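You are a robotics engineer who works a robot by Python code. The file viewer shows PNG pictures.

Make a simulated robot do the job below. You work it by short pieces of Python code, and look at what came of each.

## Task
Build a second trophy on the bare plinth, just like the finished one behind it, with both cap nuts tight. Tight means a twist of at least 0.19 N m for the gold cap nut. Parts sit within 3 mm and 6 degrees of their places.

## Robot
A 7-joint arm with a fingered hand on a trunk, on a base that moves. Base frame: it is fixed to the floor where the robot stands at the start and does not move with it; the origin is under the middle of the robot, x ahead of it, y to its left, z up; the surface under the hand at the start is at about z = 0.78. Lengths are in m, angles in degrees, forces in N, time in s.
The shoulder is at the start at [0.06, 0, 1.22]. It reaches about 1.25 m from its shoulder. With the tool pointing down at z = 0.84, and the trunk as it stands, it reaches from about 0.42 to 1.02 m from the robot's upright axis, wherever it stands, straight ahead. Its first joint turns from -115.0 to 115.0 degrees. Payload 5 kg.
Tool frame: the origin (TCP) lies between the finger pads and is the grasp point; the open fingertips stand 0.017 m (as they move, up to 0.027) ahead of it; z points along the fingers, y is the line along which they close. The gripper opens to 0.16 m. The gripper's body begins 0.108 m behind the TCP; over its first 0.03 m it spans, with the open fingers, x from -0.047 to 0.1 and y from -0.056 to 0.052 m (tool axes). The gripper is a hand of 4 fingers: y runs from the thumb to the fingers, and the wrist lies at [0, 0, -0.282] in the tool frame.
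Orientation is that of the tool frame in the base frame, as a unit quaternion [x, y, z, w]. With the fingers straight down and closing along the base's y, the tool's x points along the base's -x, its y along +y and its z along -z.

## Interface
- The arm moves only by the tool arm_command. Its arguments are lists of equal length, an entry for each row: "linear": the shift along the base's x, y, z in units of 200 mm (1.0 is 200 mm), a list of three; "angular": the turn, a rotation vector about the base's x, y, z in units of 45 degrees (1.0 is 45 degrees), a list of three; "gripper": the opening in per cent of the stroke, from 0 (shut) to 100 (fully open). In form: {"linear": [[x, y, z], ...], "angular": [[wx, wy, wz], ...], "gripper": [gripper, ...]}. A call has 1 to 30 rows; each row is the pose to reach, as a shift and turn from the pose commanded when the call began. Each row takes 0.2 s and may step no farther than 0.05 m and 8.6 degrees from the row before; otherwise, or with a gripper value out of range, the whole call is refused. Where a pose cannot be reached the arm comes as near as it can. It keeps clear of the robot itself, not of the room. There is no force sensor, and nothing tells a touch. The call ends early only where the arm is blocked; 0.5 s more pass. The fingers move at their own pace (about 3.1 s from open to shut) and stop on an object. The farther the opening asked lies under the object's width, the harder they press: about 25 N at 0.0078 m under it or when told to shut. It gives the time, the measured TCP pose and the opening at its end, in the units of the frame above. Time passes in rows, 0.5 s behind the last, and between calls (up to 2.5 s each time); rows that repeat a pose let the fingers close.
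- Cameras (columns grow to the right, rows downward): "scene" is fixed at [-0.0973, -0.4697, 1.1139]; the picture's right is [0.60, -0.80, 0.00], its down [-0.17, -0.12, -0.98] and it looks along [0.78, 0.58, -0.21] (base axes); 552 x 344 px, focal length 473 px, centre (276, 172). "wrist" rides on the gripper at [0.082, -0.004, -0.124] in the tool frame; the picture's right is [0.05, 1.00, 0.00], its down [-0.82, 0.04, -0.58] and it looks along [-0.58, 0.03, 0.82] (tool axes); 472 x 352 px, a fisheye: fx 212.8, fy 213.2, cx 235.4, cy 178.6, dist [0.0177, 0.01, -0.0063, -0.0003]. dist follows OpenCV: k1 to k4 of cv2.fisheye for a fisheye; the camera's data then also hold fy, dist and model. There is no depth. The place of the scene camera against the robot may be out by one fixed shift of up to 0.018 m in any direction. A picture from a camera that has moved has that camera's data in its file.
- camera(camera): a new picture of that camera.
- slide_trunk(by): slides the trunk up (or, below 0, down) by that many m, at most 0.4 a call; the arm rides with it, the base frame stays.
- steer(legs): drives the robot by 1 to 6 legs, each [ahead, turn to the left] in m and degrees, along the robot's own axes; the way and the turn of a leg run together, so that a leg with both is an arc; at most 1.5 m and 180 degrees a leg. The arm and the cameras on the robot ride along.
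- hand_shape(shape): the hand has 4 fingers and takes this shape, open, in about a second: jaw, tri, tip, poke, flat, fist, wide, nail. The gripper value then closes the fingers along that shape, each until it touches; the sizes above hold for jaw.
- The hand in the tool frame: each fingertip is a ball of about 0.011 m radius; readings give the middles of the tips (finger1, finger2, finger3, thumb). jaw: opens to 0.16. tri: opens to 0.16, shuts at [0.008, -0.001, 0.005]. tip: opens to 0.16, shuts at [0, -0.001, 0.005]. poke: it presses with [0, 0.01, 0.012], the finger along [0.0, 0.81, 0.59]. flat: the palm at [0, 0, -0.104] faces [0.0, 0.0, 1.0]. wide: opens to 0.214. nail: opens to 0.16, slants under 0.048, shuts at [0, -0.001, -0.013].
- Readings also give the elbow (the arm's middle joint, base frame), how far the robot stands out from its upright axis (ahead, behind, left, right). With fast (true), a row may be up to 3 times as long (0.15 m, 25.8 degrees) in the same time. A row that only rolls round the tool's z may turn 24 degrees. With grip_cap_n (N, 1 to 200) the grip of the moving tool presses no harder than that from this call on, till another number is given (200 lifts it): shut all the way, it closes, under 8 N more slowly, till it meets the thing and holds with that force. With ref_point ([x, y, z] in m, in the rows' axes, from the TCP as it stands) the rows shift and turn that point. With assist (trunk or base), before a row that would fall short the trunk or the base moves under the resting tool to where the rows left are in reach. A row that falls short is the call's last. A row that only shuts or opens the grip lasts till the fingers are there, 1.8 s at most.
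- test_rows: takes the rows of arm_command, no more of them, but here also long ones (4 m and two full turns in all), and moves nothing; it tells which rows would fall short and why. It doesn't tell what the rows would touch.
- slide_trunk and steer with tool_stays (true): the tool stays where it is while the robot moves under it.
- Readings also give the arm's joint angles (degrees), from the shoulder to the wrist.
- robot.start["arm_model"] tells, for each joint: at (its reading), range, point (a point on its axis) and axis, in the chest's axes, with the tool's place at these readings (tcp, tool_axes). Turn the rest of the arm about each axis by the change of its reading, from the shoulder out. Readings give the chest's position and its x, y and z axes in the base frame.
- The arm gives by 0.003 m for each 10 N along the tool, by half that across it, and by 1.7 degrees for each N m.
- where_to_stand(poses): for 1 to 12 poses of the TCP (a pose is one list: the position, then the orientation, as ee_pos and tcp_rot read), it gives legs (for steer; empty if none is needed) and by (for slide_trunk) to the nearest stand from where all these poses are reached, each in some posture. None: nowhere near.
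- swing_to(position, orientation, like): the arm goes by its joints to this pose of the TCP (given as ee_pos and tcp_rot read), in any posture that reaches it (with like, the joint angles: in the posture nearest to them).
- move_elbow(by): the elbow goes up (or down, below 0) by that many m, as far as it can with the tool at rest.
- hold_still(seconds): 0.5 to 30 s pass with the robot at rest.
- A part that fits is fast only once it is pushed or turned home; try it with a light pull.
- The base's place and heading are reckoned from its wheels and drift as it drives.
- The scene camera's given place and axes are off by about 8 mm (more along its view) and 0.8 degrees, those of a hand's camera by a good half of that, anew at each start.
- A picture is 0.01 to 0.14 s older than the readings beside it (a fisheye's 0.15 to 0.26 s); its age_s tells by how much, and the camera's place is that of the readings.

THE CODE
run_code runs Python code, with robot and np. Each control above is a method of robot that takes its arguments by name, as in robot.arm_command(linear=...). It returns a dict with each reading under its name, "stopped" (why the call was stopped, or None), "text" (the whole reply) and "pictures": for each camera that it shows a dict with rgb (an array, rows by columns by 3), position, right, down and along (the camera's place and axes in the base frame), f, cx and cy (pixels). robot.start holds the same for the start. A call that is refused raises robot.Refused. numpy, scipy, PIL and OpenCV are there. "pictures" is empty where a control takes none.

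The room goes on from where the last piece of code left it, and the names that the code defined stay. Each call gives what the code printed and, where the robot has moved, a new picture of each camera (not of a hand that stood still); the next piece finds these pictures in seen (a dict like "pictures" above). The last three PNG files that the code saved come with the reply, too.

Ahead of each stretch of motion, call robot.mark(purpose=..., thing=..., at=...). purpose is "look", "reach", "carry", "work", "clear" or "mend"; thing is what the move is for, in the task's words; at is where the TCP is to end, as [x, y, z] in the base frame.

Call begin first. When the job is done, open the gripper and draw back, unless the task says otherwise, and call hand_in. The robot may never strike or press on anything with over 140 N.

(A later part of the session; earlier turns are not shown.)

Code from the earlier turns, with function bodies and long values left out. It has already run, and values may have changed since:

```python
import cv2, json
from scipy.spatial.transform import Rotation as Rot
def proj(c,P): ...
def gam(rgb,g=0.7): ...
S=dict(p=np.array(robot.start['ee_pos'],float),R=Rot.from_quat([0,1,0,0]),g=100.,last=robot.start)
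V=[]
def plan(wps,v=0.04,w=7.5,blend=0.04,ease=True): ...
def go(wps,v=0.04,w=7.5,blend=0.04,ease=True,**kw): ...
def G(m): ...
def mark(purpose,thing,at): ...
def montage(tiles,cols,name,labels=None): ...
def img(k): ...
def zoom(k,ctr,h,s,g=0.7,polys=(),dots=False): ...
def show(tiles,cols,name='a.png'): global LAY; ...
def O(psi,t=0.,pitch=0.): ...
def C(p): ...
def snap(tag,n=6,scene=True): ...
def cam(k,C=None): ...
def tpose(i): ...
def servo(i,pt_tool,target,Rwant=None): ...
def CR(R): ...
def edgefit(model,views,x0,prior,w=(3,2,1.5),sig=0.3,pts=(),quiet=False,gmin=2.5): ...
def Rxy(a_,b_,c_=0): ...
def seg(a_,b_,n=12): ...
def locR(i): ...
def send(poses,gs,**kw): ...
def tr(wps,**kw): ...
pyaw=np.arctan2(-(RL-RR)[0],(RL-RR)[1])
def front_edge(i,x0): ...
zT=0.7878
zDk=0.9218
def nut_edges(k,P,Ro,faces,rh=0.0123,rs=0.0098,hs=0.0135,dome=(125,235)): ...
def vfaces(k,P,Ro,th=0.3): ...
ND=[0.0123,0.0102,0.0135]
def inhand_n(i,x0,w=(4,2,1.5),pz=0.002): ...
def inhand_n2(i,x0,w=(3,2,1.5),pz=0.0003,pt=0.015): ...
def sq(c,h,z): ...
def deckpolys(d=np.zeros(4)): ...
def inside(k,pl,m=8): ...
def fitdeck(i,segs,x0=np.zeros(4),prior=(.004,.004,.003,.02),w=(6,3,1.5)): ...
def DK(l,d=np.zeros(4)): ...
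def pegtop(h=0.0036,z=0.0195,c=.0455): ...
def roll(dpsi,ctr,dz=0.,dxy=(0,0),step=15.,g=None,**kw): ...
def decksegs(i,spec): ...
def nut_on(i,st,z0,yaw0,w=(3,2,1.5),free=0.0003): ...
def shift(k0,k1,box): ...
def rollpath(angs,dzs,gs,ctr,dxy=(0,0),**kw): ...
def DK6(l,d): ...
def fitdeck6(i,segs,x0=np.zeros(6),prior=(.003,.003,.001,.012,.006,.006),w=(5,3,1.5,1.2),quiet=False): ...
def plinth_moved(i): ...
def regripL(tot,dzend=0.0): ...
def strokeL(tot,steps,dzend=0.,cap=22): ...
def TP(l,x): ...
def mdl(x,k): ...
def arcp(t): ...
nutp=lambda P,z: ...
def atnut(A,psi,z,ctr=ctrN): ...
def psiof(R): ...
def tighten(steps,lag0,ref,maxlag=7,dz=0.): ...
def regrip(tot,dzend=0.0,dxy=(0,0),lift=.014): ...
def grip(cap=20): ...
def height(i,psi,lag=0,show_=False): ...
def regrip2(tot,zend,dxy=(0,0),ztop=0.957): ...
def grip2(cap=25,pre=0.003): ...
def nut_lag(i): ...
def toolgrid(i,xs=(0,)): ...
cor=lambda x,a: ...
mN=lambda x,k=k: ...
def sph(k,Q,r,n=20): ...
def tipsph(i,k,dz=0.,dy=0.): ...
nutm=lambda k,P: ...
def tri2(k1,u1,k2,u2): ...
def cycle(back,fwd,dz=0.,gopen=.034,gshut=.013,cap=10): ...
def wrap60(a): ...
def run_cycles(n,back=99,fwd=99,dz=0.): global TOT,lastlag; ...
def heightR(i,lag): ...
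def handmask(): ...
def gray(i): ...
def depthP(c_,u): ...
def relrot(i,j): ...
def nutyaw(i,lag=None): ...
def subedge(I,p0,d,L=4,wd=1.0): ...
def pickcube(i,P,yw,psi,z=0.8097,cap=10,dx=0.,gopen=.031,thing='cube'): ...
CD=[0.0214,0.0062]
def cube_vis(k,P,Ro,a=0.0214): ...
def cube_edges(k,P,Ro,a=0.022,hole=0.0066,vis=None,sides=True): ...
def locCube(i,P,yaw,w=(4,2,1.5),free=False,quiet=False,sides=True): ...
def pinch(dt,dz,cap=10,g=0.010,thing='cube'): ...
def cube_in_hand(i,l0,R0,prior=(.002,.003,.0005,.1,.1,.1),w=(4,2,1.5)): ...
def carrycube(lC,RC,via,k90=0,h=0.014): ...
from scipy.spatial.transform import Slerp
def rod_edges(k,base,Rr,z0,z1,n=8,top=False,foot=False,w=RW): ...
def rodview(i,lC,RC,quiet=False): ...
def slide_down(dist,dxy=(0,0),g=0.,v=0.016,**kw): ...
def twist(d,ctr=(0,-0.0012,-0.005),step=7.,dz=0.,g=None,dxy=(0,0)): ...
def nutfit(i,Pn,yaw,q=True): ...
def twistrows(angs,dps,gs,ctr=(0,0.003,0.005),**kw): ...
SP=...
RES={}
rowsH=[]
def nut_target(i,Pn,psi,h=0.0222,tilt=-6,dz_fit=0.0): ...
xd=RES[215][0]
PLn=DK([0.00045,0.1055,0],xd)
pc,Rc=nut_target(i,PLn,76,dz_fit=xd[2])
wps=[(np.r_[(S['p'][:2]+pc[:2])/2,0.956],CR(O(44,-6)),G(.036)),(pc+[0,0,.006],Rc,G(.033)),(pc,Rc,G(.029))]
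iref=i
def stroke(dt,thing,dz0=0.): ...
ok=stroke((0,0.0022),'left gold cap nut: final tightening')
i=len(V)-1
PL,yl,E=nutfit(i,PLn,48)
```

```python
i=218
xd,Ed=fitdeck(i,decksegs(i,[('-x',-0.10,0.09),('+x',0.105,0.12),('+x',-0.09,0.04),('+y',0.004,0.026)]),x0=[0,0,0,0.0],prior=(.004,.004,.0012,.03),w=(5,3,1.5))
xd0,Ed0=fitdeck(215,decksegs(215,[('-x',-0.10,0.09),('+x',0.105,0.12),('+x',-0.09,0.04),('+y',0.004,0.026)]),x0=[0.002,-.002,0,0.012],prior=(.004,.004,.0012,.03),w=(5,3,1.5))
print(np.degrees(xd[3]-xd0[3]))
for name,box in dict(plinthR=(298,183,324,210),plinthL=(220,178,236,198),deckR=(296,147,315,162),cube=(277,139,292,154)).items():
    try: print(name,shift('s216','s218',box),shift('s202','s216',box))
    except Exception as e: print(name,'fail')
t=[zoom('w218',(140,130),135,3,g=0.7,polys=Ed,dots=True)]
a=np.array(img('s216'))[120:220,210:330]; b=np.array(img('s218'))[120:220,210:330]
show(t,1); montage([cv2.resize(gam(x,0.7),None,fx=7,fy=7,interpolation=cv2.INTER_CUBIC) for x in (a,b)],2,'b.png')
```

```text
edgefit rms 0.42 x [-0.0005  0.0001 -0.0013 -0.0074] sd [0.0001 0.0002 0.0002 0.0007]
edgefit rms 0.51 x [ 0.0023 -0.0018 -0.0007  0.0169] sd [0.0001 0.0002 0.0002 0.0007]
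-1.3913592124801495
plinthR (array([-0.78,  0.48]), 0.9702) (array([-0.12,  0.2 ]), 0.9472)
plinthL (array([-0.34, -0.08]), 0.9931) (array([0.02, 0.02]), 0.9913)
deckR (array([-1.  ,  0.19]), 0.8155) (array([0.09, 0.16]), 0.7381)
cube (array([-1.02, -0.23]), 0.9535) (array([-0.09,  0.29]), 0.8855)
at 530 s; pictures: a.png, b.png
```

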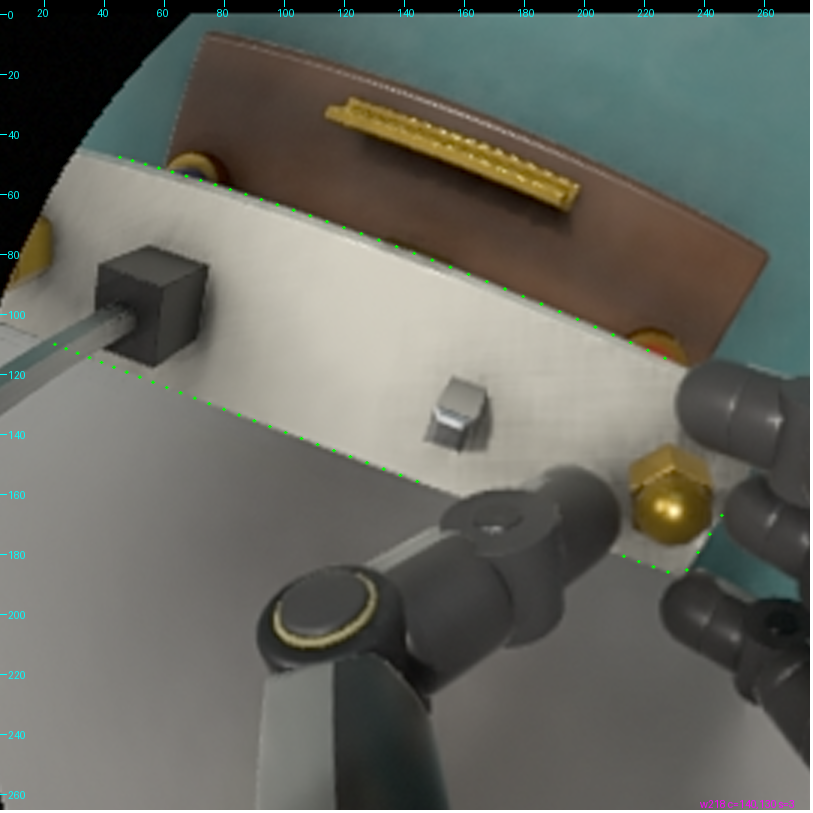

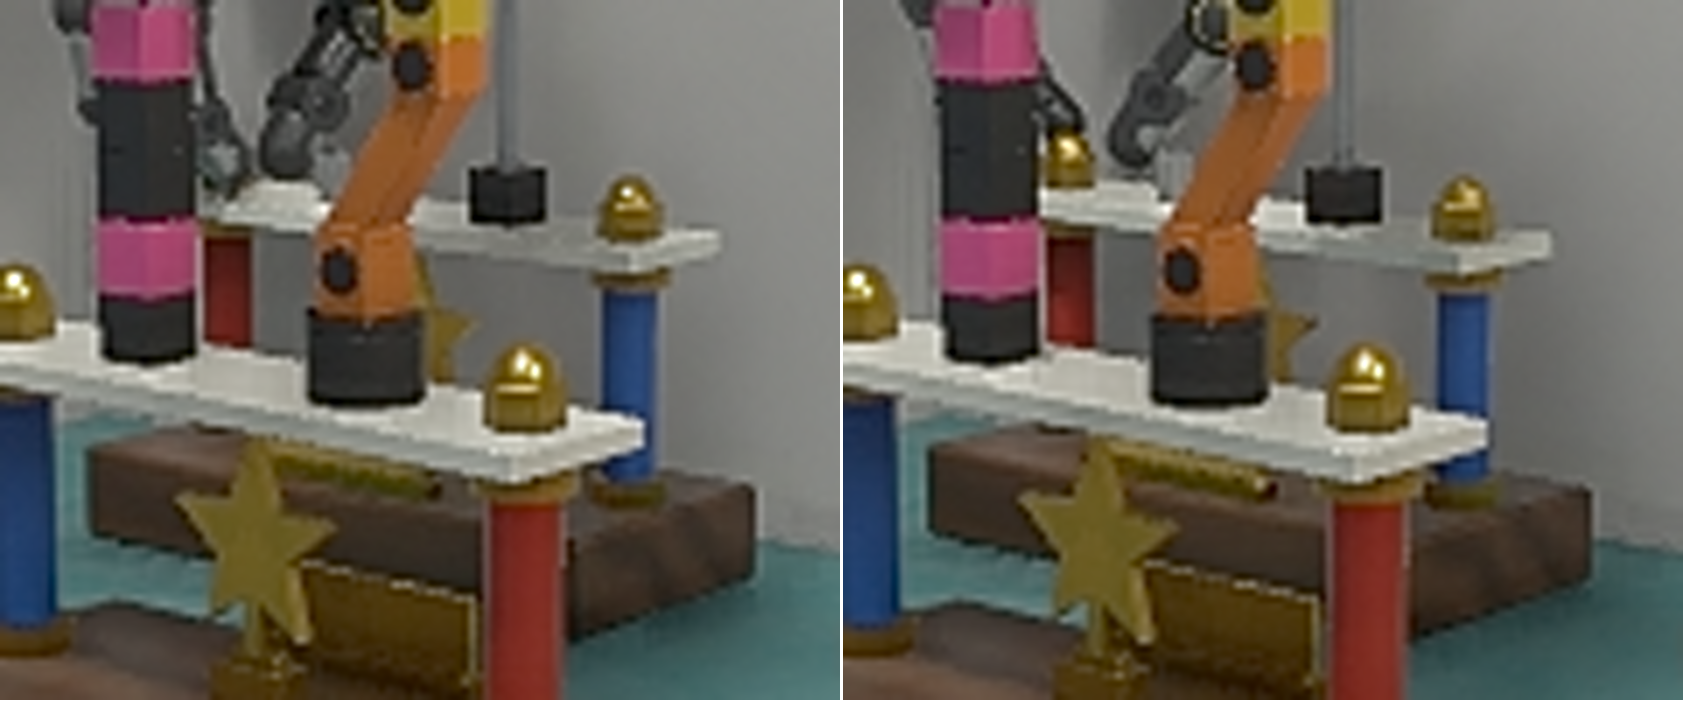

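```python
TILT=-6.
for j in (192,193,196):
    print(j,locCube(j,np.array([0.567,0.4265,zT]),-17,quiet=True)[:2],locCube(j,np.array([0.633,0.414,zT]),-9,quiet=True)[:2])
def tocube(P,psi,via,thing,z=0.842):
    S['off']=np.array([0.003,0.0012,-0.0005]); Rw=O(psi,TILT); pe=C(np.r_[P[:2],z])-Rw.apply([0,0.0018,0.005])*[1,1,0]; Rc=CR(Rw)
    sl=Slerp([0,1],Rot.concatenate([S['R'],Rc])); n=len(via)
    wps=[(np.array(q,float),sl([j/n])[0],G(.036)) for j,q in enumerate(via)]+[(pe+[0.008,0,.045],Rc,None),(pe+[0,0,.006],Rc,G(.034)),(pe,Rc,G(.034))]
    print(tr(wps)); mark('reach',thing,pe+S['off']); go(wps,v=0.045,w=8); snap('over cube',n=6)
P1=np.array([0.567,0.4265,zT])
tocube(P1,73,[S['p']+[0,0,.035],(0.78,0.44,0.99)],'first pink cube'); i=len(V)-1
P,yw,E,cd=locCube(i,P1,-17,free=True); print(P,yw,cd)
show([zoom('w%d'%i,P+[0,0,.011],30,10,polys=E,dots=True),zoom('w%d'%i,P+[0,0,.011],75,4)],2)
```

```text
192 (array([0.5685, 0.4263, 0.7878]), np.float64(-15.832100142438724)) (array([0.6331, 0.4145, 0.7878]), np.float64(-10.61115656445556))
193 (array([0.5669, 0.4269, 0.7878]), np.float64(-14.978587535514084)) (array([0.632 , 0.4148, 0.7878]), np.float64(-10.301895752117302))
196 (array([0.5676, 0.4268, 0.7878]), np.float64(-15.492329989513447)) (array([0.6329, 0.4149, 0.7878]), np.float64(-10.183855138971616))
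every row is in reach (13 rows)
V219 over cube: tp=[0.5726 0.4275 0.8436] cam-cmd=[6.4 2.9 1.1] read-cmd=[4.3 3.2 2.2] dR=[-0.19 -0.3   0.05] op=0.0357 J=[-10.1, 73.4, 42.3, 105.3, -73.9, 37.9, -64.8]
   tips=[[30.4, 28.1, 6.1], [0.5, 27.7, 6.1], [-30.0, 27.9, 6.1], [-0.5, -30.0, 4.6]]
edgefit rms 0.70 x [ 0.569   0.4253 -0.2661  0.0218  0.0061] sd [0.0001 0.0001 0.009  0.0001 0.0002]
[0.569  0.4253 0.7878] -15.246163917129328 [0.0218 0.0061]
at 533 s; pictures: scene, wrist, a.png
```

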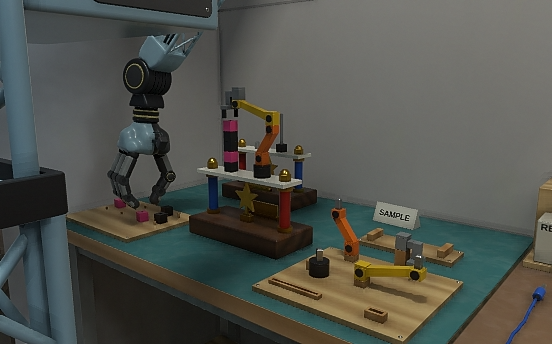

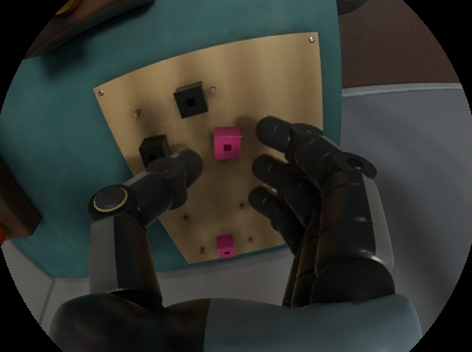

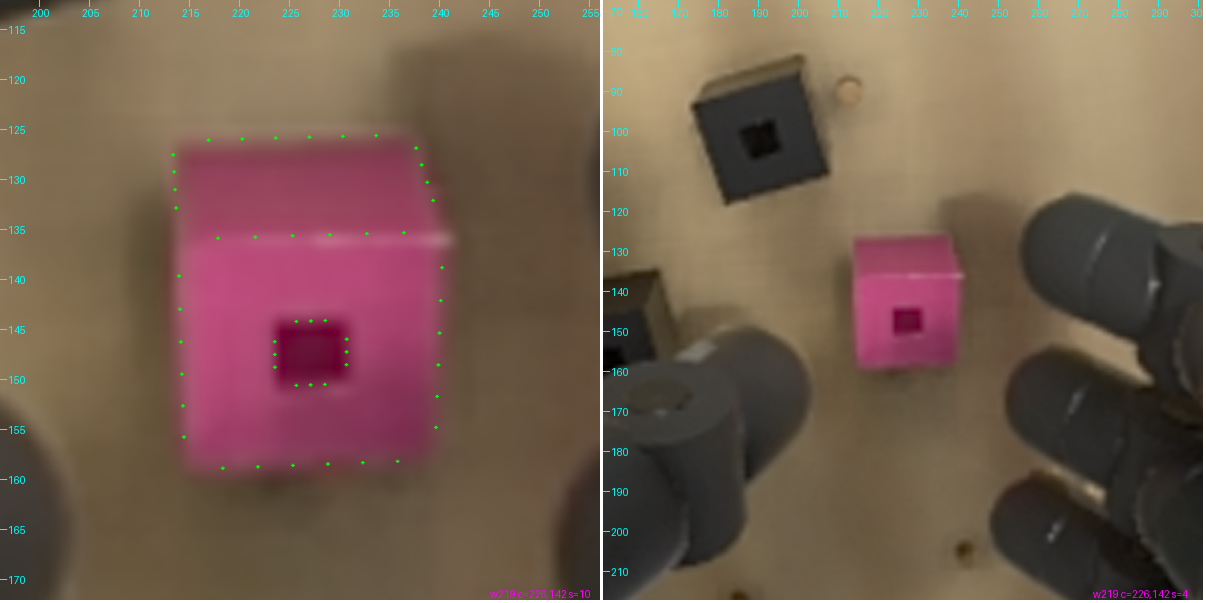

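```python
def grabcube(i,P,yw,psi,thing,zc=0.8100,dx=0.,g=0.009,cap=10):
    Rw=O(psi,TILT); pc,Rc=servo(i,[dx,0.0015,0.005],np.r_[P[:2],0.8056],Rw); print('servo z',pc[2]); pc[2]=zc
    mark('reach',thing,pc+S['off'])
    ps,gs=plan([(np.r_[pc[:2],pc[2]+0.018],Rc,G(.033)),(pc,Rc,G(.031))],0.013,5,0.008,True)
    send(ps+[(pc,Rc)]*4,list(gs)+[G(g)]*4,grip_cap_n=cap)
    snap('cube pinched',n=6,scene=False); j=len(V)-1
    P2,yw2,E,cd=locCube(j,P,yw,sides=False,quiet=True); p,R=tpose(j); print(P2,yw2,'in tool',(R.inv().apply(P2+[0,0,.017]-p)*1000).round(1))
    show([zoom('w%d'%j,P2+[0,0,.011],40,10,polys=E,dots=True,g=0.5)],1)
    return R.inv().apply(P2+[0,0,CD[0]/2]-p),R.inv()*Rxy(0,0,np.radians(yw2))
CD=[0.0216,0.0062]
l0,R0=grabcube(i,P,yw,90+yw,'first pink cube')
```

```text
servo z 0.8092659512672864
V220 cube pinched: tp=[0.5696 0.4226 0.8105] cam-cmd=[5.1 0.7 0.5] read-cmd=[4.6 1.9 0.2] dR=[-0.27 -0.4  -0.06] op=0.0148 J=[-11.3, 76.0, 40.1, 103.7, -75.9, 36.3, -65.6]
   tips=[[29.8, 12.6, 4.5], [0.0, 20.7, 7.4], [-30.1, 12.9, 5.3], [-0.1, -19.8, 3.7]]
[0.5674 0.4252 0.7878] -15.048786864686429 in tool [-1.9  2.2  6. ]
at 536 s; pictures: scene, wrist, a.png
```

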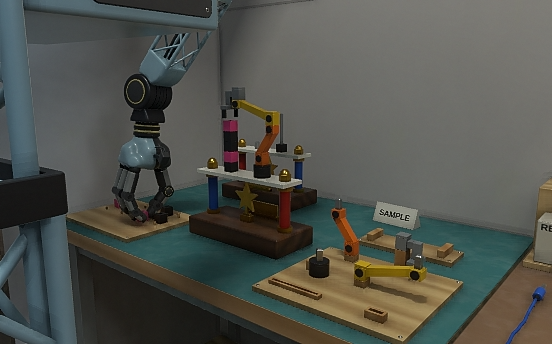

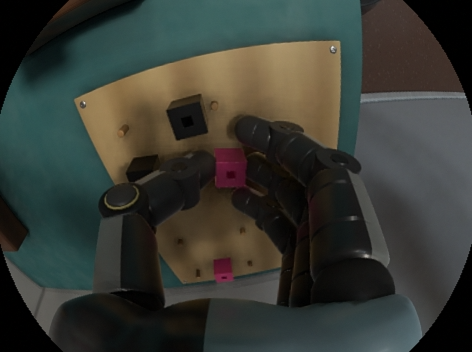

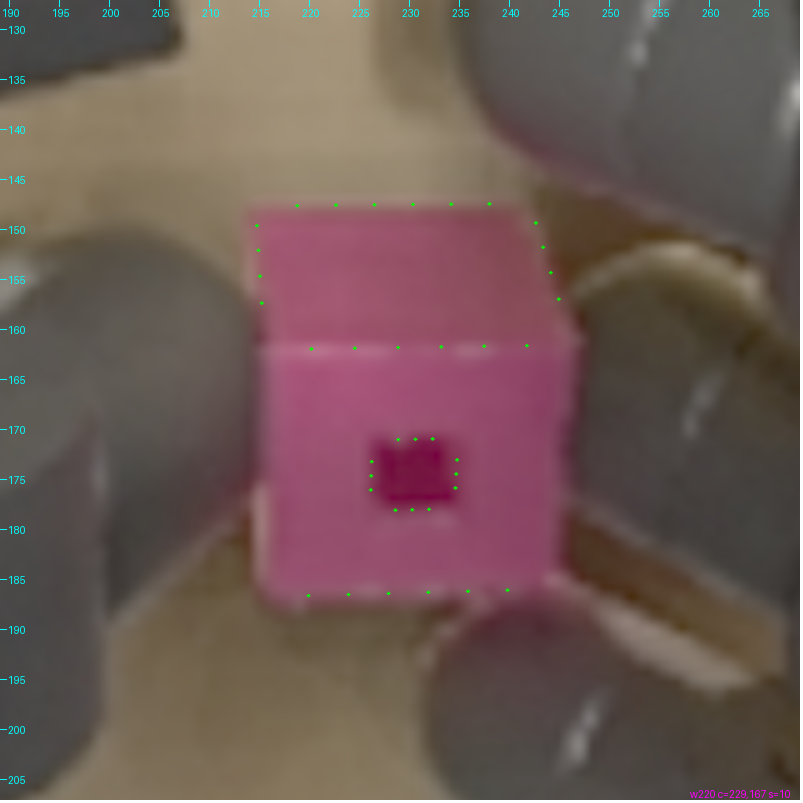

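```python
SQ=np.array([0.9280,0.2787,1.026]); DYAW=-0.0074
def carrycube(lC,RC,via,thing,h=0.010,k90=0):
    Ro=Rot.from_euler('z',np.degrees(pyaw+DYAW)+90*k90,degrees=True); Rw=Ro*RC.inv()
    pe=SQ+[0,0,h+CD[0]/2]-Rw.apply(lC); S['off']=np.array([0.003,0.0015,0.0005]); pc=C(pe); Rc=CR(Rw)
    sl=Slerp([0,1],Rot.concatenate([S['R'],Rc]))
    wps=[(S['p']+[0,0,.012],S['R'],None),(S['p']+[0,0.003,.045],S['R'],None)]+[(np.array(q),sl([(j+1)/(len(via)+1)])[0],None) for j,q in enumerate(via)]+[(pc+[-.014,.012,.014],Rc,None),(pc+[0,0,.002],Rc,None),(pc,Rc,None)]
    print(psiof(Rw),pe,tr(wps)); mark('carry',thing,pe); go(wps,v=0.04,w=7); snap('cube over rod',n=8)
def rodview(i,lC,RC,x0=(-.001,0,0,-0.0074)):
    k='w%d'%i; segs=decksegs(i,[('+x',-0.12,-0.03),('-x',-0.12,-0.045),('-y',-0.025,0.025)])
    xd,Ed=fitdeck(i,segs,x0=x0,prior=(.004,.004,.002,.01))
    foot=DK([-0.0003,-0.0448,0],xd); p,R=tpose(i); cb=p+R.apply(lC+RC.apply([0,0,-CD[0]/2])); off=cb-foot-[0,0,.104]
    print('foot',foot,'offset mm',(off*1000).round(1),'cube axis',(R*RC).as_euler('xyz',degrees=True).round(1),'deck yaw',np.degrees(pyaw+xd[3]).round(1))
    return foot,off,Ed+rod_edges(k,foot,Rot.from_euler('z',pyaw+xd[3]),0.024,min(.104,cb[2]-foot[2]),10)
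carrycube(l0,R0,[(0.63,0.455,0.93),(0.80,0.41,1.06)],'first pink cube')
i=len(V)-1
lC,RC,E=cube_in_hand(i,l0,R0,prior=(.002,.003,.0003,.06,.06,.06))
foot,off,E2=rodview(i,lC,RC)
show([zoom('w%d'%i,(225,100),70,6,g=0.9,polys=E2,dots=True),zoom('w%d'%i,(228,150),42,10,g=0.7,polys=E2+E,dots=True)],2)
```

```text
86.59220639942185 [0.9307 0.2766 1.0587] every row is in reach (15 rows)
V221 cube over rod: tp=[0.9335 0.2751 1.0571] cam-cmd=[ 5.8 -0.  -1.1] read-cmd=[ 4.7  1.6 -0.6] dR=[-0.19 -0.11  0.29] op=0.014 J=[7.7, 73.2, 57.8, 66.6, -55.2, 73.2, -129.6]
   tips=[[30.3, 11.9, 5.3], [0.0, 20.7, 7.4], [-30.0, 12.4, 5.1], [-0.1, -19.8, 3.7]]
edgefit rms 0.89 x [-0.0001 -0.0006  0.0001  0.0573 -0.0086  0.0108] sd [0.0002 0.0001 0.0003 0.0156 0.0082 0.0118]
cube in tool [-2.   0.9 12.3] turn [ 3.3 -0.5  0.6] up in tool [ 0.008  0.159 -0.987]
edgefit rms 0.56 x [ 0.0014 -0.001   0.0014 -0.0103] sd [0.0002 0.0001 0.0006 0.0025]
foot [0.9303 0.2781 0.9232] offset mm [ 1.7 -0.9  7.1] cube axis [ 0.3 -3.2 -3.7] deck yaw -3.3
at 540 s; pictures: scene, wrist, a.png
```

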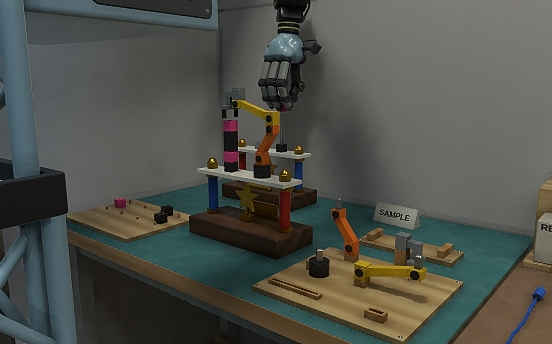

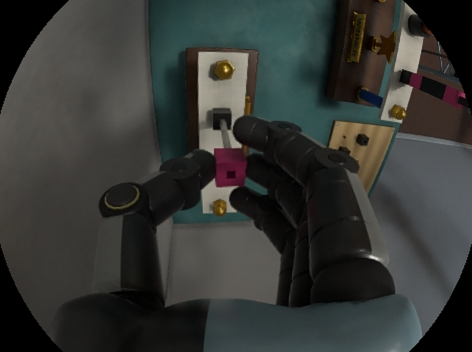

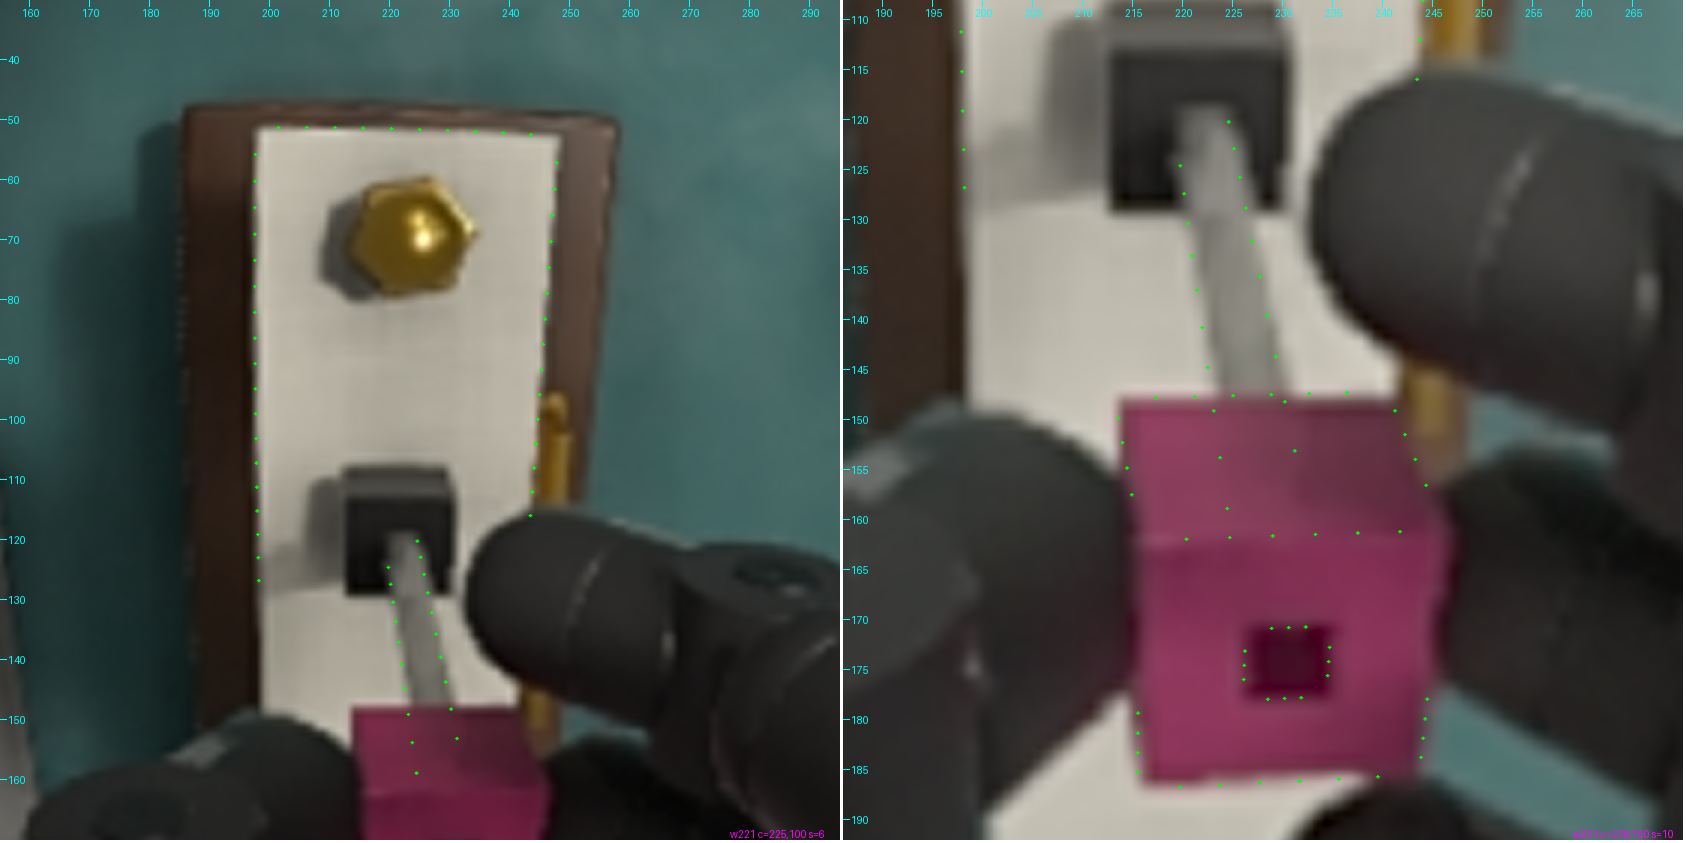

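```python
def thread(i,lC,RC,off,depth=0.007,frac=0.8):
    p,R=tpose(i); lb=lC+RC.apply([0,0,-CD[0]/2]); up=(R*RC).apply([0,0,1]); dR=Rot.from_rotvec(frac*np.cross(up,[0,0,1]))
    Rn=dR*S['R']; A=S['p']+S['R'].apply(lb)-np.r_[off[:2],0]; P_=A-Rn.apply(lb); h=off[2]
    zs=[-(h-.004)*.6 if h>.004 else 0,-max(0,h-.0035),-max(0,h-.002),-h-.001,-h-.004,-h-depth,-h-depth]
    send([(P_+[0,0,z],Rn) for z in zs],[S['g']]*len(zs)); snap('cube on tip',n=6,scene=False); j=len(V)-1
    l2,R2,E=cube_in_hand(j,lC,RC,prior=(.002,.003,.0012,.1,.1,.1)); foot,off2,E2=rodview(j,l2,R2)
    show([zoom('w%d'%j,(228,150),42,10,g=0.6,polys=E2+E,dots=True)],1); return l2,R2,off2
lC,RC,off=thread(i,lC,RC,off+[0.0003,0.0002,0])
```

```text
V222 cube on tip: tp=[0.9304 0.276  1.0429] cam-cmd=[ 3.8  0.1 -1.2] read-cmd=[ 4.   1.6 -1. ] dR=[-0.01 -0.32  0.34] op=0.0125 J=[6.8, 75.0, 57.6, 64.1, -54.0, 75.0, -131.1]
   tips=[[30.3, 11.9, 5.3], [-0.1, 19.7, 7.6], [-30.0, 12.4, 5.1], [0.2, -16.9, 3.0]]
edgefit rms 0.93 x [-0.0012  0.0003  0.0019 -0.0141  0.0381 -0.0034] sd [0.0003 0.0001 0.0004 0.0088 0.0073 0.0088]
cube in tool [-3.2  1.2 14.2] turn [-0.8  2.2 -0.2] up in tool [-0.029  0.146 -0.989]
edgefit rms 0.55 x [-0.0005 -0.001  -0.0006 -0.0081] sd [0.0002 0.0001 0.0006 0.0025]
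foot [0.9286 0.2781 0.9212] offset mm [-1.2  0.9 -6.9] cube axis [-1.9 -0.  -3.2] deck yaw -3.1
at 541 s; pictures: scene, wrist, a.png
```

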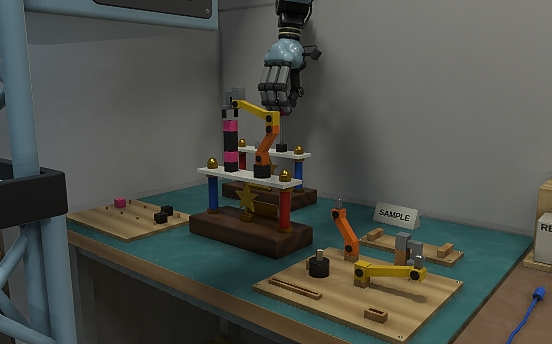

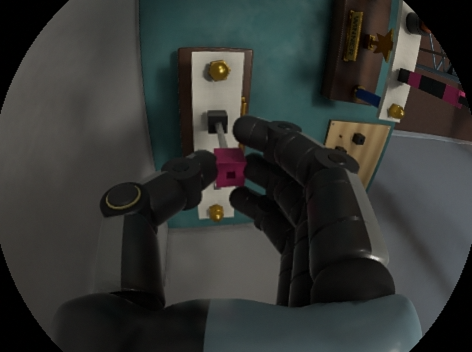

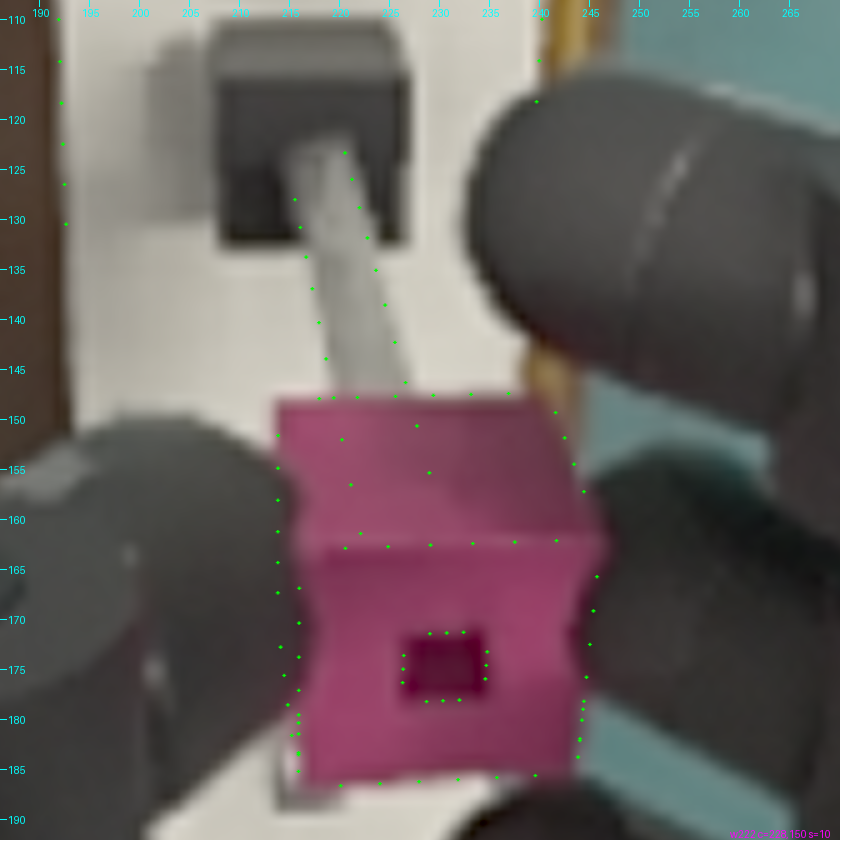

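```python
slide_down(0.0735,(0.0006,-0.0004),g=0.009)
snap('pink down',n=4,scene=False); i=len(V)-1
P_=S['p'].copy(); mark('work','first pink cube: press home',P_+S['off']+[0,0,-.009])
send([(P_+[0,0,z],S['R']) for z in (-.001,-.003,-.007,-.008)],[G(.027),G(.028),G(.028),G(.026)])
P_=S['p'].copy()
send([(P_,S['R'])]*3,[G(.003),0,0],grip_cap_n=200)
snap('pink held',n=6,scene=False)
show([zoom('w%d'%j,(228,160),42,10,g=0.6) for j in (i,i+1)],2)
```

```text
V223 pink down: tp=[0.9313 0.2776 0.97  ] cam-cmd=[ 4.   2.1 -0.6] read-cmd=[3.9 0.3 0.8] dR=[ 0.12 -0.16  0.26] op=0.012 J=[5.8, 79.9, 55.7, 62.4, -56.2, 71.4, -131.5]
   tips=[[30.3, 11.9, 5.3], [0.5, 18.9, 7.2], [-30.0, 12.4, 5.1], [0.7, -18.7, 3.0]]
V224 pink held: tp=[0.9308 0.277  0.9618] cam-cmd=[ 3.6  1.5 -0.8] read-cmd=[3.5 2.2 0.5] dR=[ 0.06 -0.05  0.35] op=0.0119 J=[5.5, 80.5, 55.3, 61.9, -56.3, 71.0, -131.7]
   tips=[[29.9, 7.0, 6.1], [0.4, 22.9, 5.7], [-30.3, 8.2, 6.2], [-0.2, -21.2, 3.3]]
at 546 s; pictures: scene, wrist, a.png
```

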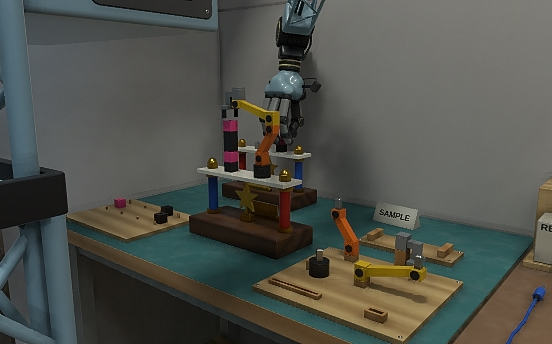

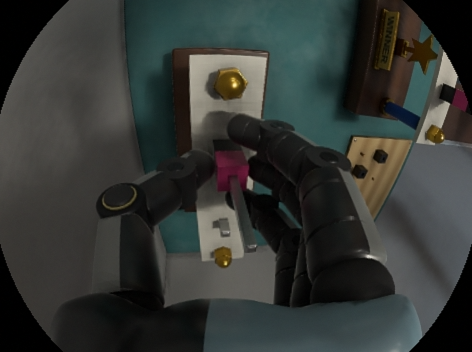

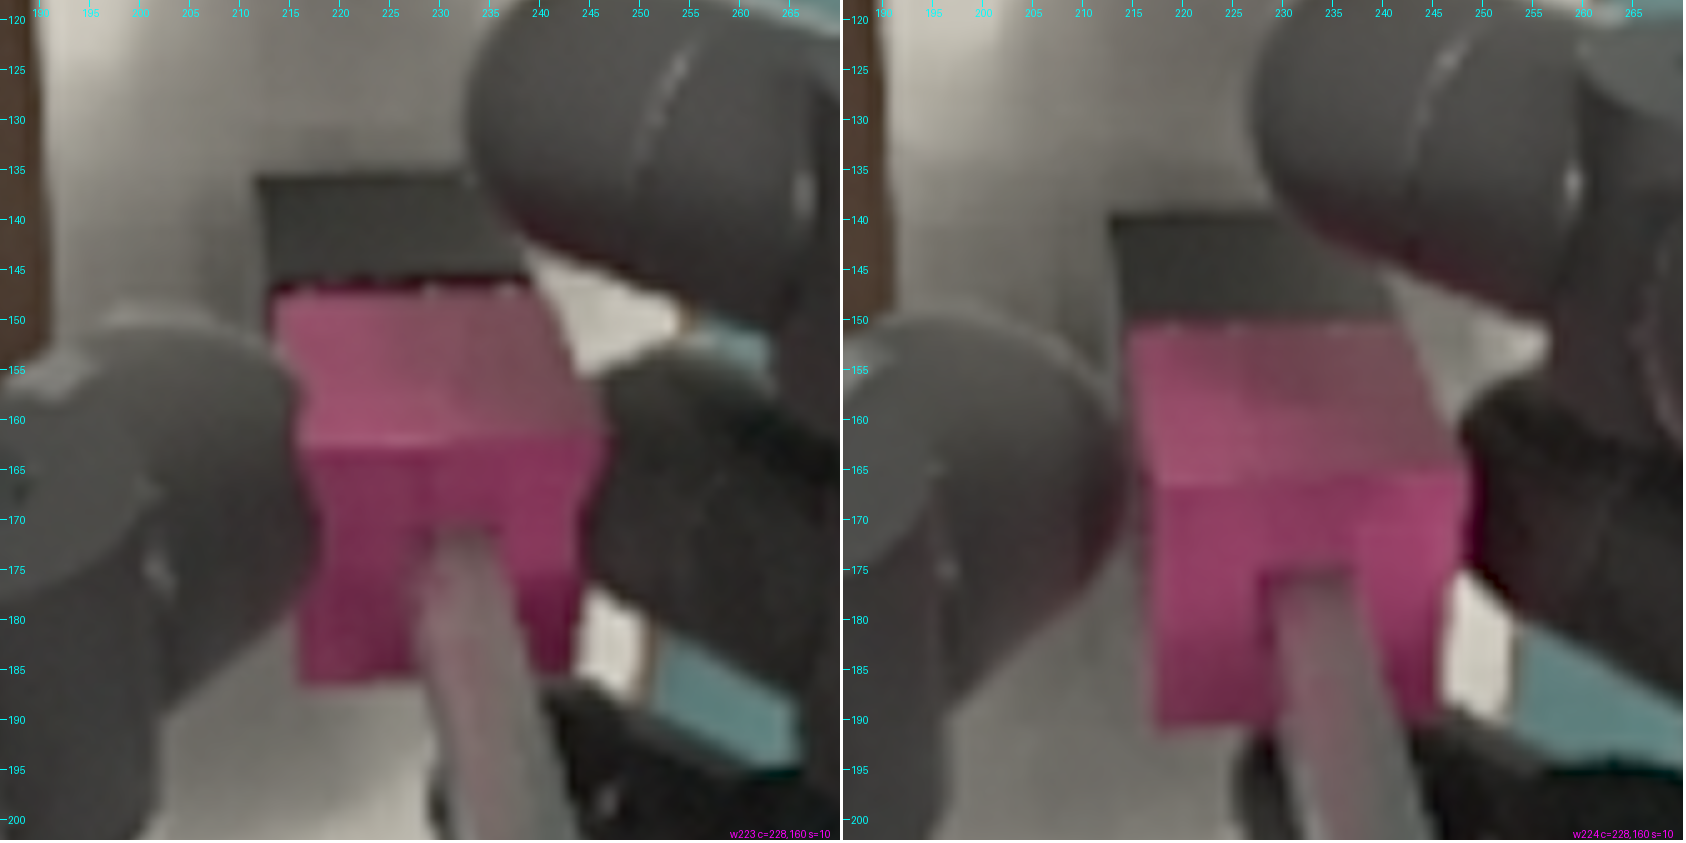

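```python
P_=S['p'].copy()
send([(P_+[0,0,z],S['R']) for z in (-.002,-.005,-.008,-.010,-.010)],[0]*5)
snap('pink pressed',n=6,scene=False); i=len(V)-1
print(shift('w%d'%(i-1),'w%d'%i,(205,60,255,105)))
p,R=tpose(i-1); c0=cam('w%d'%(i-1)); Q=np.array([0.9245,0.2188,0.935]); print('px per 10 mm down',proj(c0,Q+[0,0,.01])-proj(c0,Q),proj(c0,np.array([0.9286,.278,.9650+.01]))-proj(c0,np.array([0.9286,.278,.965])))
show([zoom('w%d'%j,(228,160),42,10,g=0.6) for j in (i-1,i)],2)
```

```text
V225 pink pressed: tp=[0.9342 0.2769 0.9574] cam-cmd=[7.  1.4 4.8] read-cmd=[5.9 1.7 6.3] dR=[ 0.16 -0.31  0.24] op=0.0099 J=[5.4, 80.9, 55.1, 61.3, -56.4, 70.7, -131.9]
   tips=[[30.1, -4.2, 1.7], [0.1, 24.4, 5.9], [-30.2, -3.4, 0.8], [0.1, -15.0, 1.5]]
(array([4.48, 1.75]), 0.9806)
px per 10 mm down [[2.0205 2.6233]] [[2.1027 8.5757]]
at 547 s; pictures: scene, wrist, a.png
```

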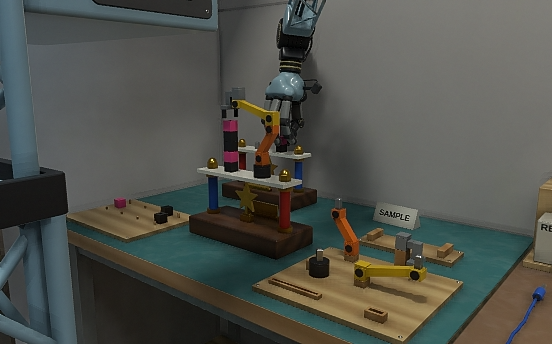

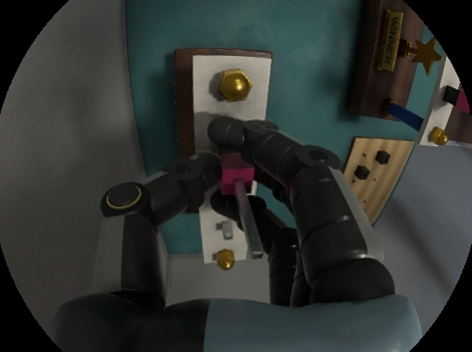

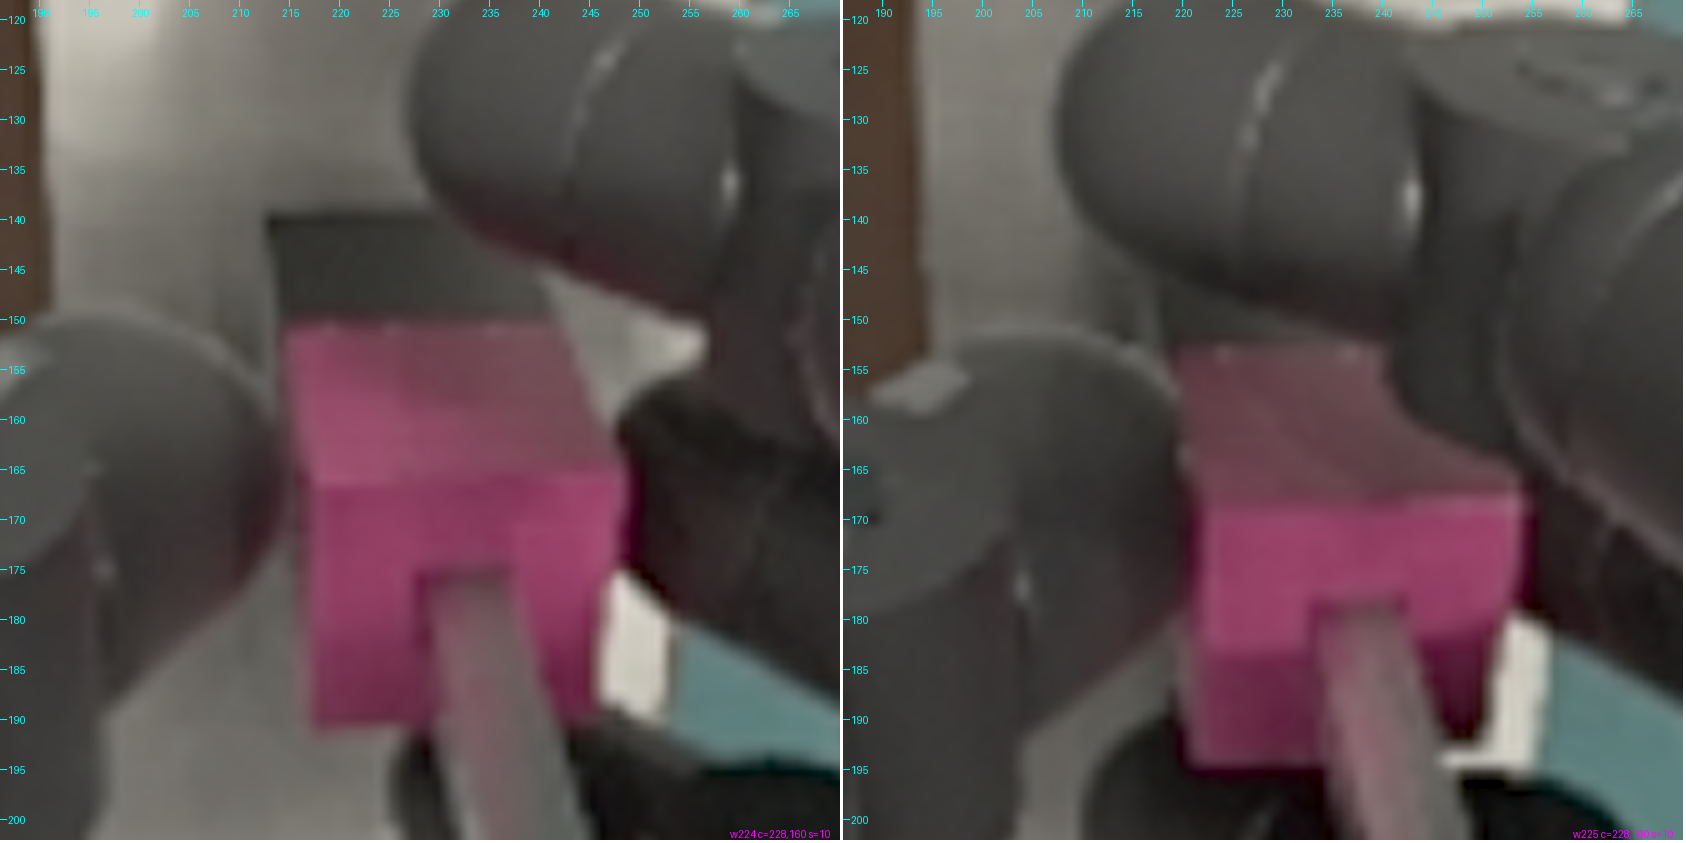

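```python
P_=S['p'].copy()
send([(P_+[0,0,z],S['R']) for z in (-.002,-.0045,-.007,-.007)],[0]*4)
snap('pink pressed 2',n=6,scene=False); i=len(V)-1
print(shift('w%d'%(i-1),'w%d'%i,(225,165,256,197)),shift('w%d'%(i-1),'w%d'%i,(205,60,255,105)))
show([zoom('w%d'%j,(228,160),42,10,g=0.6) for j in (i-1,i)],2)
```

```text
V226 pink pressed 2: tp=[0.9356 0.2764 0.9544] cam-cmd=[8.4 0.9 8.8] read-cmd=[ 8.8  0.9 10. ] dR=[ 0.22 -0.43  0.08] op=0.0117 J=[5.2, 81.1, 54.9, 61.0, -56.4, 70.5, -132.1]
   tips=[[30.1, -4.2, 1.7], [-0.3, 26.0, 6.3], [-30.2, -3.4, 0.8], [0.2, -13.3, -0.1]]
Traceback (most recent call last):
  File "code254", line 4, in <module>
    print(shift('w%d'%(i-1),'w%d'%i,(225,165,256,197)),shift('w%d'%(i-1),'w%d'%i,(205,60,255,105)))
          ~~~~~^^^^^^^^^^^^^^^^^^^^^^^^^^^^^^^^^^^^^^^
  File "code122", line 7, in shift
    cc,M=cv2.findTransformECC(a[y0:y1,x0:x1].copy(),b,M,cv2.MOTION_TRANSLATION,(3,100,1e-6),None,1); return (M[:,2]-[x0,y0]).round(2),round(cc,4)
         ~~~~~~~~~~~~~~~~~~~~^^^^^^^^^^^^^^^^^^^^^^^^^^^^^^^^^^^^^^^^^^^^^^^^^^^^^^^^^^^^^^^^^^^^^^
cv2.error: OpenCV(4.12.0) /io/opencv/modules/video/src/ecc.cpp:589: error: (-7:Iterations do not converge) The algorithm stopped before its convergence. The correlation is going to be minimized. Images may be uncorrelated or non-overlapped in function 'findTransformECC'
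at 548 s; pictures: scene, wrist
```

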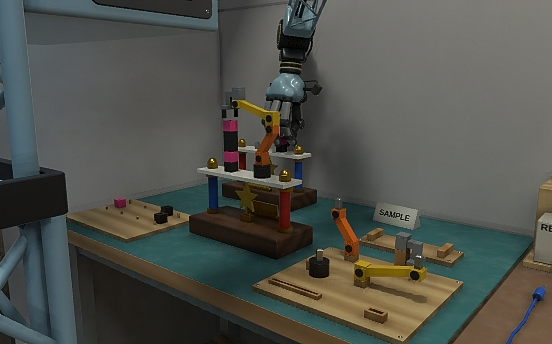

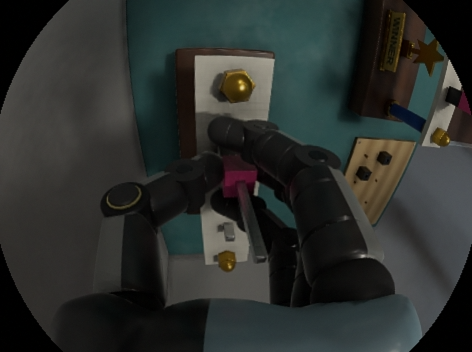

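```python
mark('clear','first pink cube',S['p']+S['off']+[0,0,.045])
P_=S['p'].copy()
send([(P_+[0,0,z],S['R']) for z in (.007,.011,.013,.018)],[G(.02),G(.034),G(.038),G(.038)])
RRn=DK([-0.00095,-0.1044,0],np.array([-0.0005,-0.001,0,-0.0081])); print(RRn)
S['off']=np.array([0.0033,0.0012,-0.0005]); Rw=O(120,-6); pe=C(np.r_[RRn[:2],0.957])-Rw.apply([0,.0025,.005])*[1,1,0]
mark('reach','right gold cap nut',pe+S['off'])
wps=[(np.r_[P_[:2],0.992],CR(O(88,-7)),G(.038)),(np.r_[pe[0],pe[1]+.004,0.99],CR(O(96,-6)),None),(pe+[0,0,.012],CR(O(116,-6)),G(.034)),(pe,CR(Rw),G(.033))]
print(tr(wps)); go(wps,v=0.025,w=7,blend=0.012)
snap('over right nut',n=6); i=len(V)-1
PR,yr,E=nutfit(i,RRn,5)
show([zoom('w%d'%i,(228,160),40,10,g=0.6,polys=E,dots=True)],1)
```

```text
[0.9246 0.2187 0.9218]
every row is in reach (7 rows)
V227 over right nut: tp=[0.9265 0.2202 0.958 ] cam-cmd=[2.6 1.2 0.5] read-cmd=[1.4 2.  0.3] dR=[ 0.01 -0.02 -0.08] op=0.0341 J=[11.5, 79.4, 57.1, 70.0, -64.3, 69.6, -160.7]
   tips=[[29.4, 27.2, 6.2], [0.0, 27.3, 5.8], [-30.9, 28.3, 6.3], [0.6, -29.3, 4.3]]
   nut yaw 6.5 psi 119.7 in tool [ 0.2 -2.3 35.8]
at 552 s; pictures: scene, wrist, a.png
```

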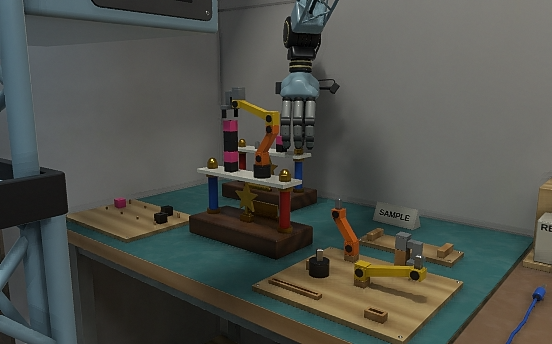

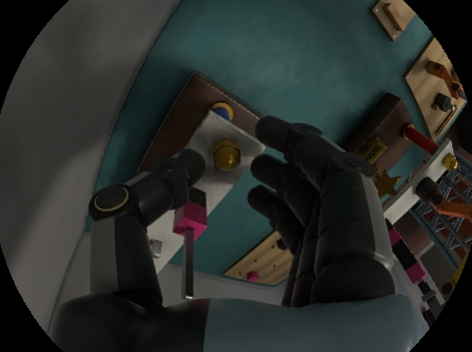

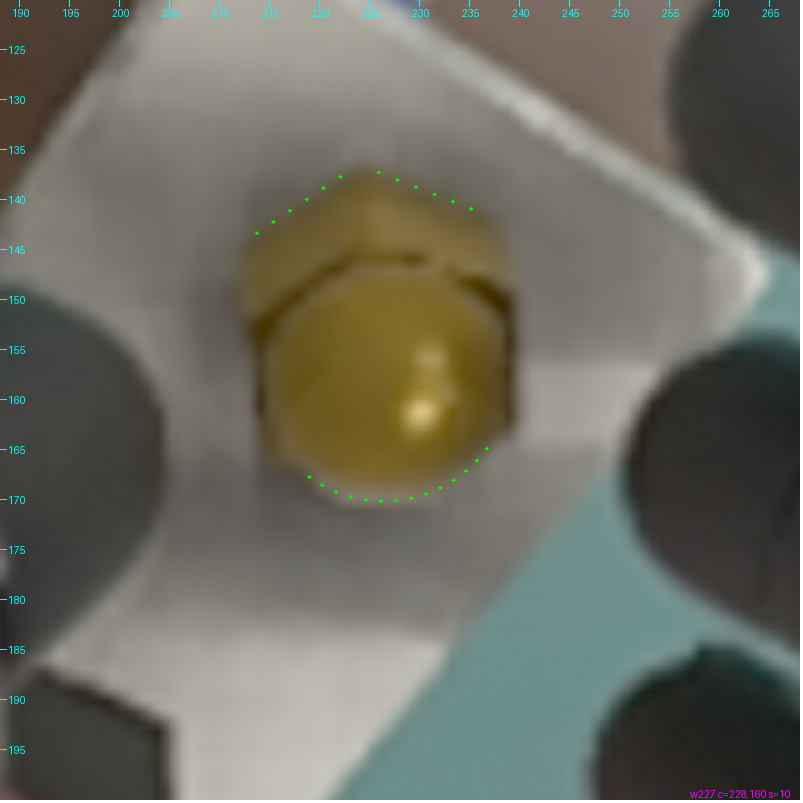

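```python
def stroke(thing,angs=(-7,-24,-39,-45,-48,-48)):
    P_=S['p'].copy(); mark('work',thing,P_+S['off'])
    send([(P_,S['R'])]*5,[G(.02),G(.003),0,0,0],grip_cap_n=200)
    t=np.array(S['last']['fingertips']); print((t*1000).round(1).tolist(),S['last']['ee_pos'])
    snap('closed',n=2,scene=False)
    if max(t[0,1],t[2,1])>0.002: print('squeeze not built'); return False
    twistrows(angs,[(0,0,z) for z in(-.003,-.0055,-.006,-.001,.006,.010)],[0,0,0,.02,.034,.036],ctr=(0,0.003,0.005),fast=True)
    snap('after stroke',n=6); return True
iref=i; d=S['R'].apply([0.0008,-0.0018,0])*[1,1,0]
twistrows([3,7,8,8],[d*.5+[0,0,-.005],d+[0,0,-.0105],d+[0,0,-.0133],d+[0,0,-.0135]],[.032,.031,.029,.029],ctr=(0,0.0025,0.005))
snap('at right nut',n=4,scene=False); i=len(V)-1
PR,yr,E=nutfit(i,PR,6); p,R=tpose(i); l=R.inv().apply(PR-p); lb=R.inv().apply(PR+[0,0,l[2]-.005]-p); print('axis at ball height',lb*1000)
if abs(lb[1]-.0028)<.0016 and abs(lb[0]+.0005)<.002 and .021<l[2]<.0245:
    ok=stroke('right gold cap nut: final tightening'); i=len(V)-1
    if ok: print('plinth',shift('s%d'%iref,'s%d'%i,(298,183,324,210))[0],shift('s%d'%iref,'s%d'%i,(220,178,236,198))[0]); PR,yr,E=nutfit(i,PR,-10)
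show([zoom('w%d'%(i-1),(228,165),35,12,g=0.6),zoom('w%d'%i,(228,165),35,12,g=0.6,polys=E,dots=True)],2)
```

```text
V228 at right nut: tp=[0.9296 0.222  0.9455] cam-cmd=[4.  2.5 1.5] read-cmd=[3.8 1.7 1.5] dR=[ 0.5  -0.61 -0.04] op=0.0318 J=[11.2, 80.3, 56.9, 69.8, -65.9, 68.8, -167.9]
   tips=[[30.2, 24.5, 6.6], [-0.6, 24.1, 5.8], [-30.2, 24.8, 6.2], [0.9, -27.1, 2.8]]
   nut yaw 3.8 psi 127.7 in tool [-2.9  1.3 27.1]
axis at ball height [-2.985   3.3848  5.0959]
at 553 s; pictures: scene, wrist, a.png
```

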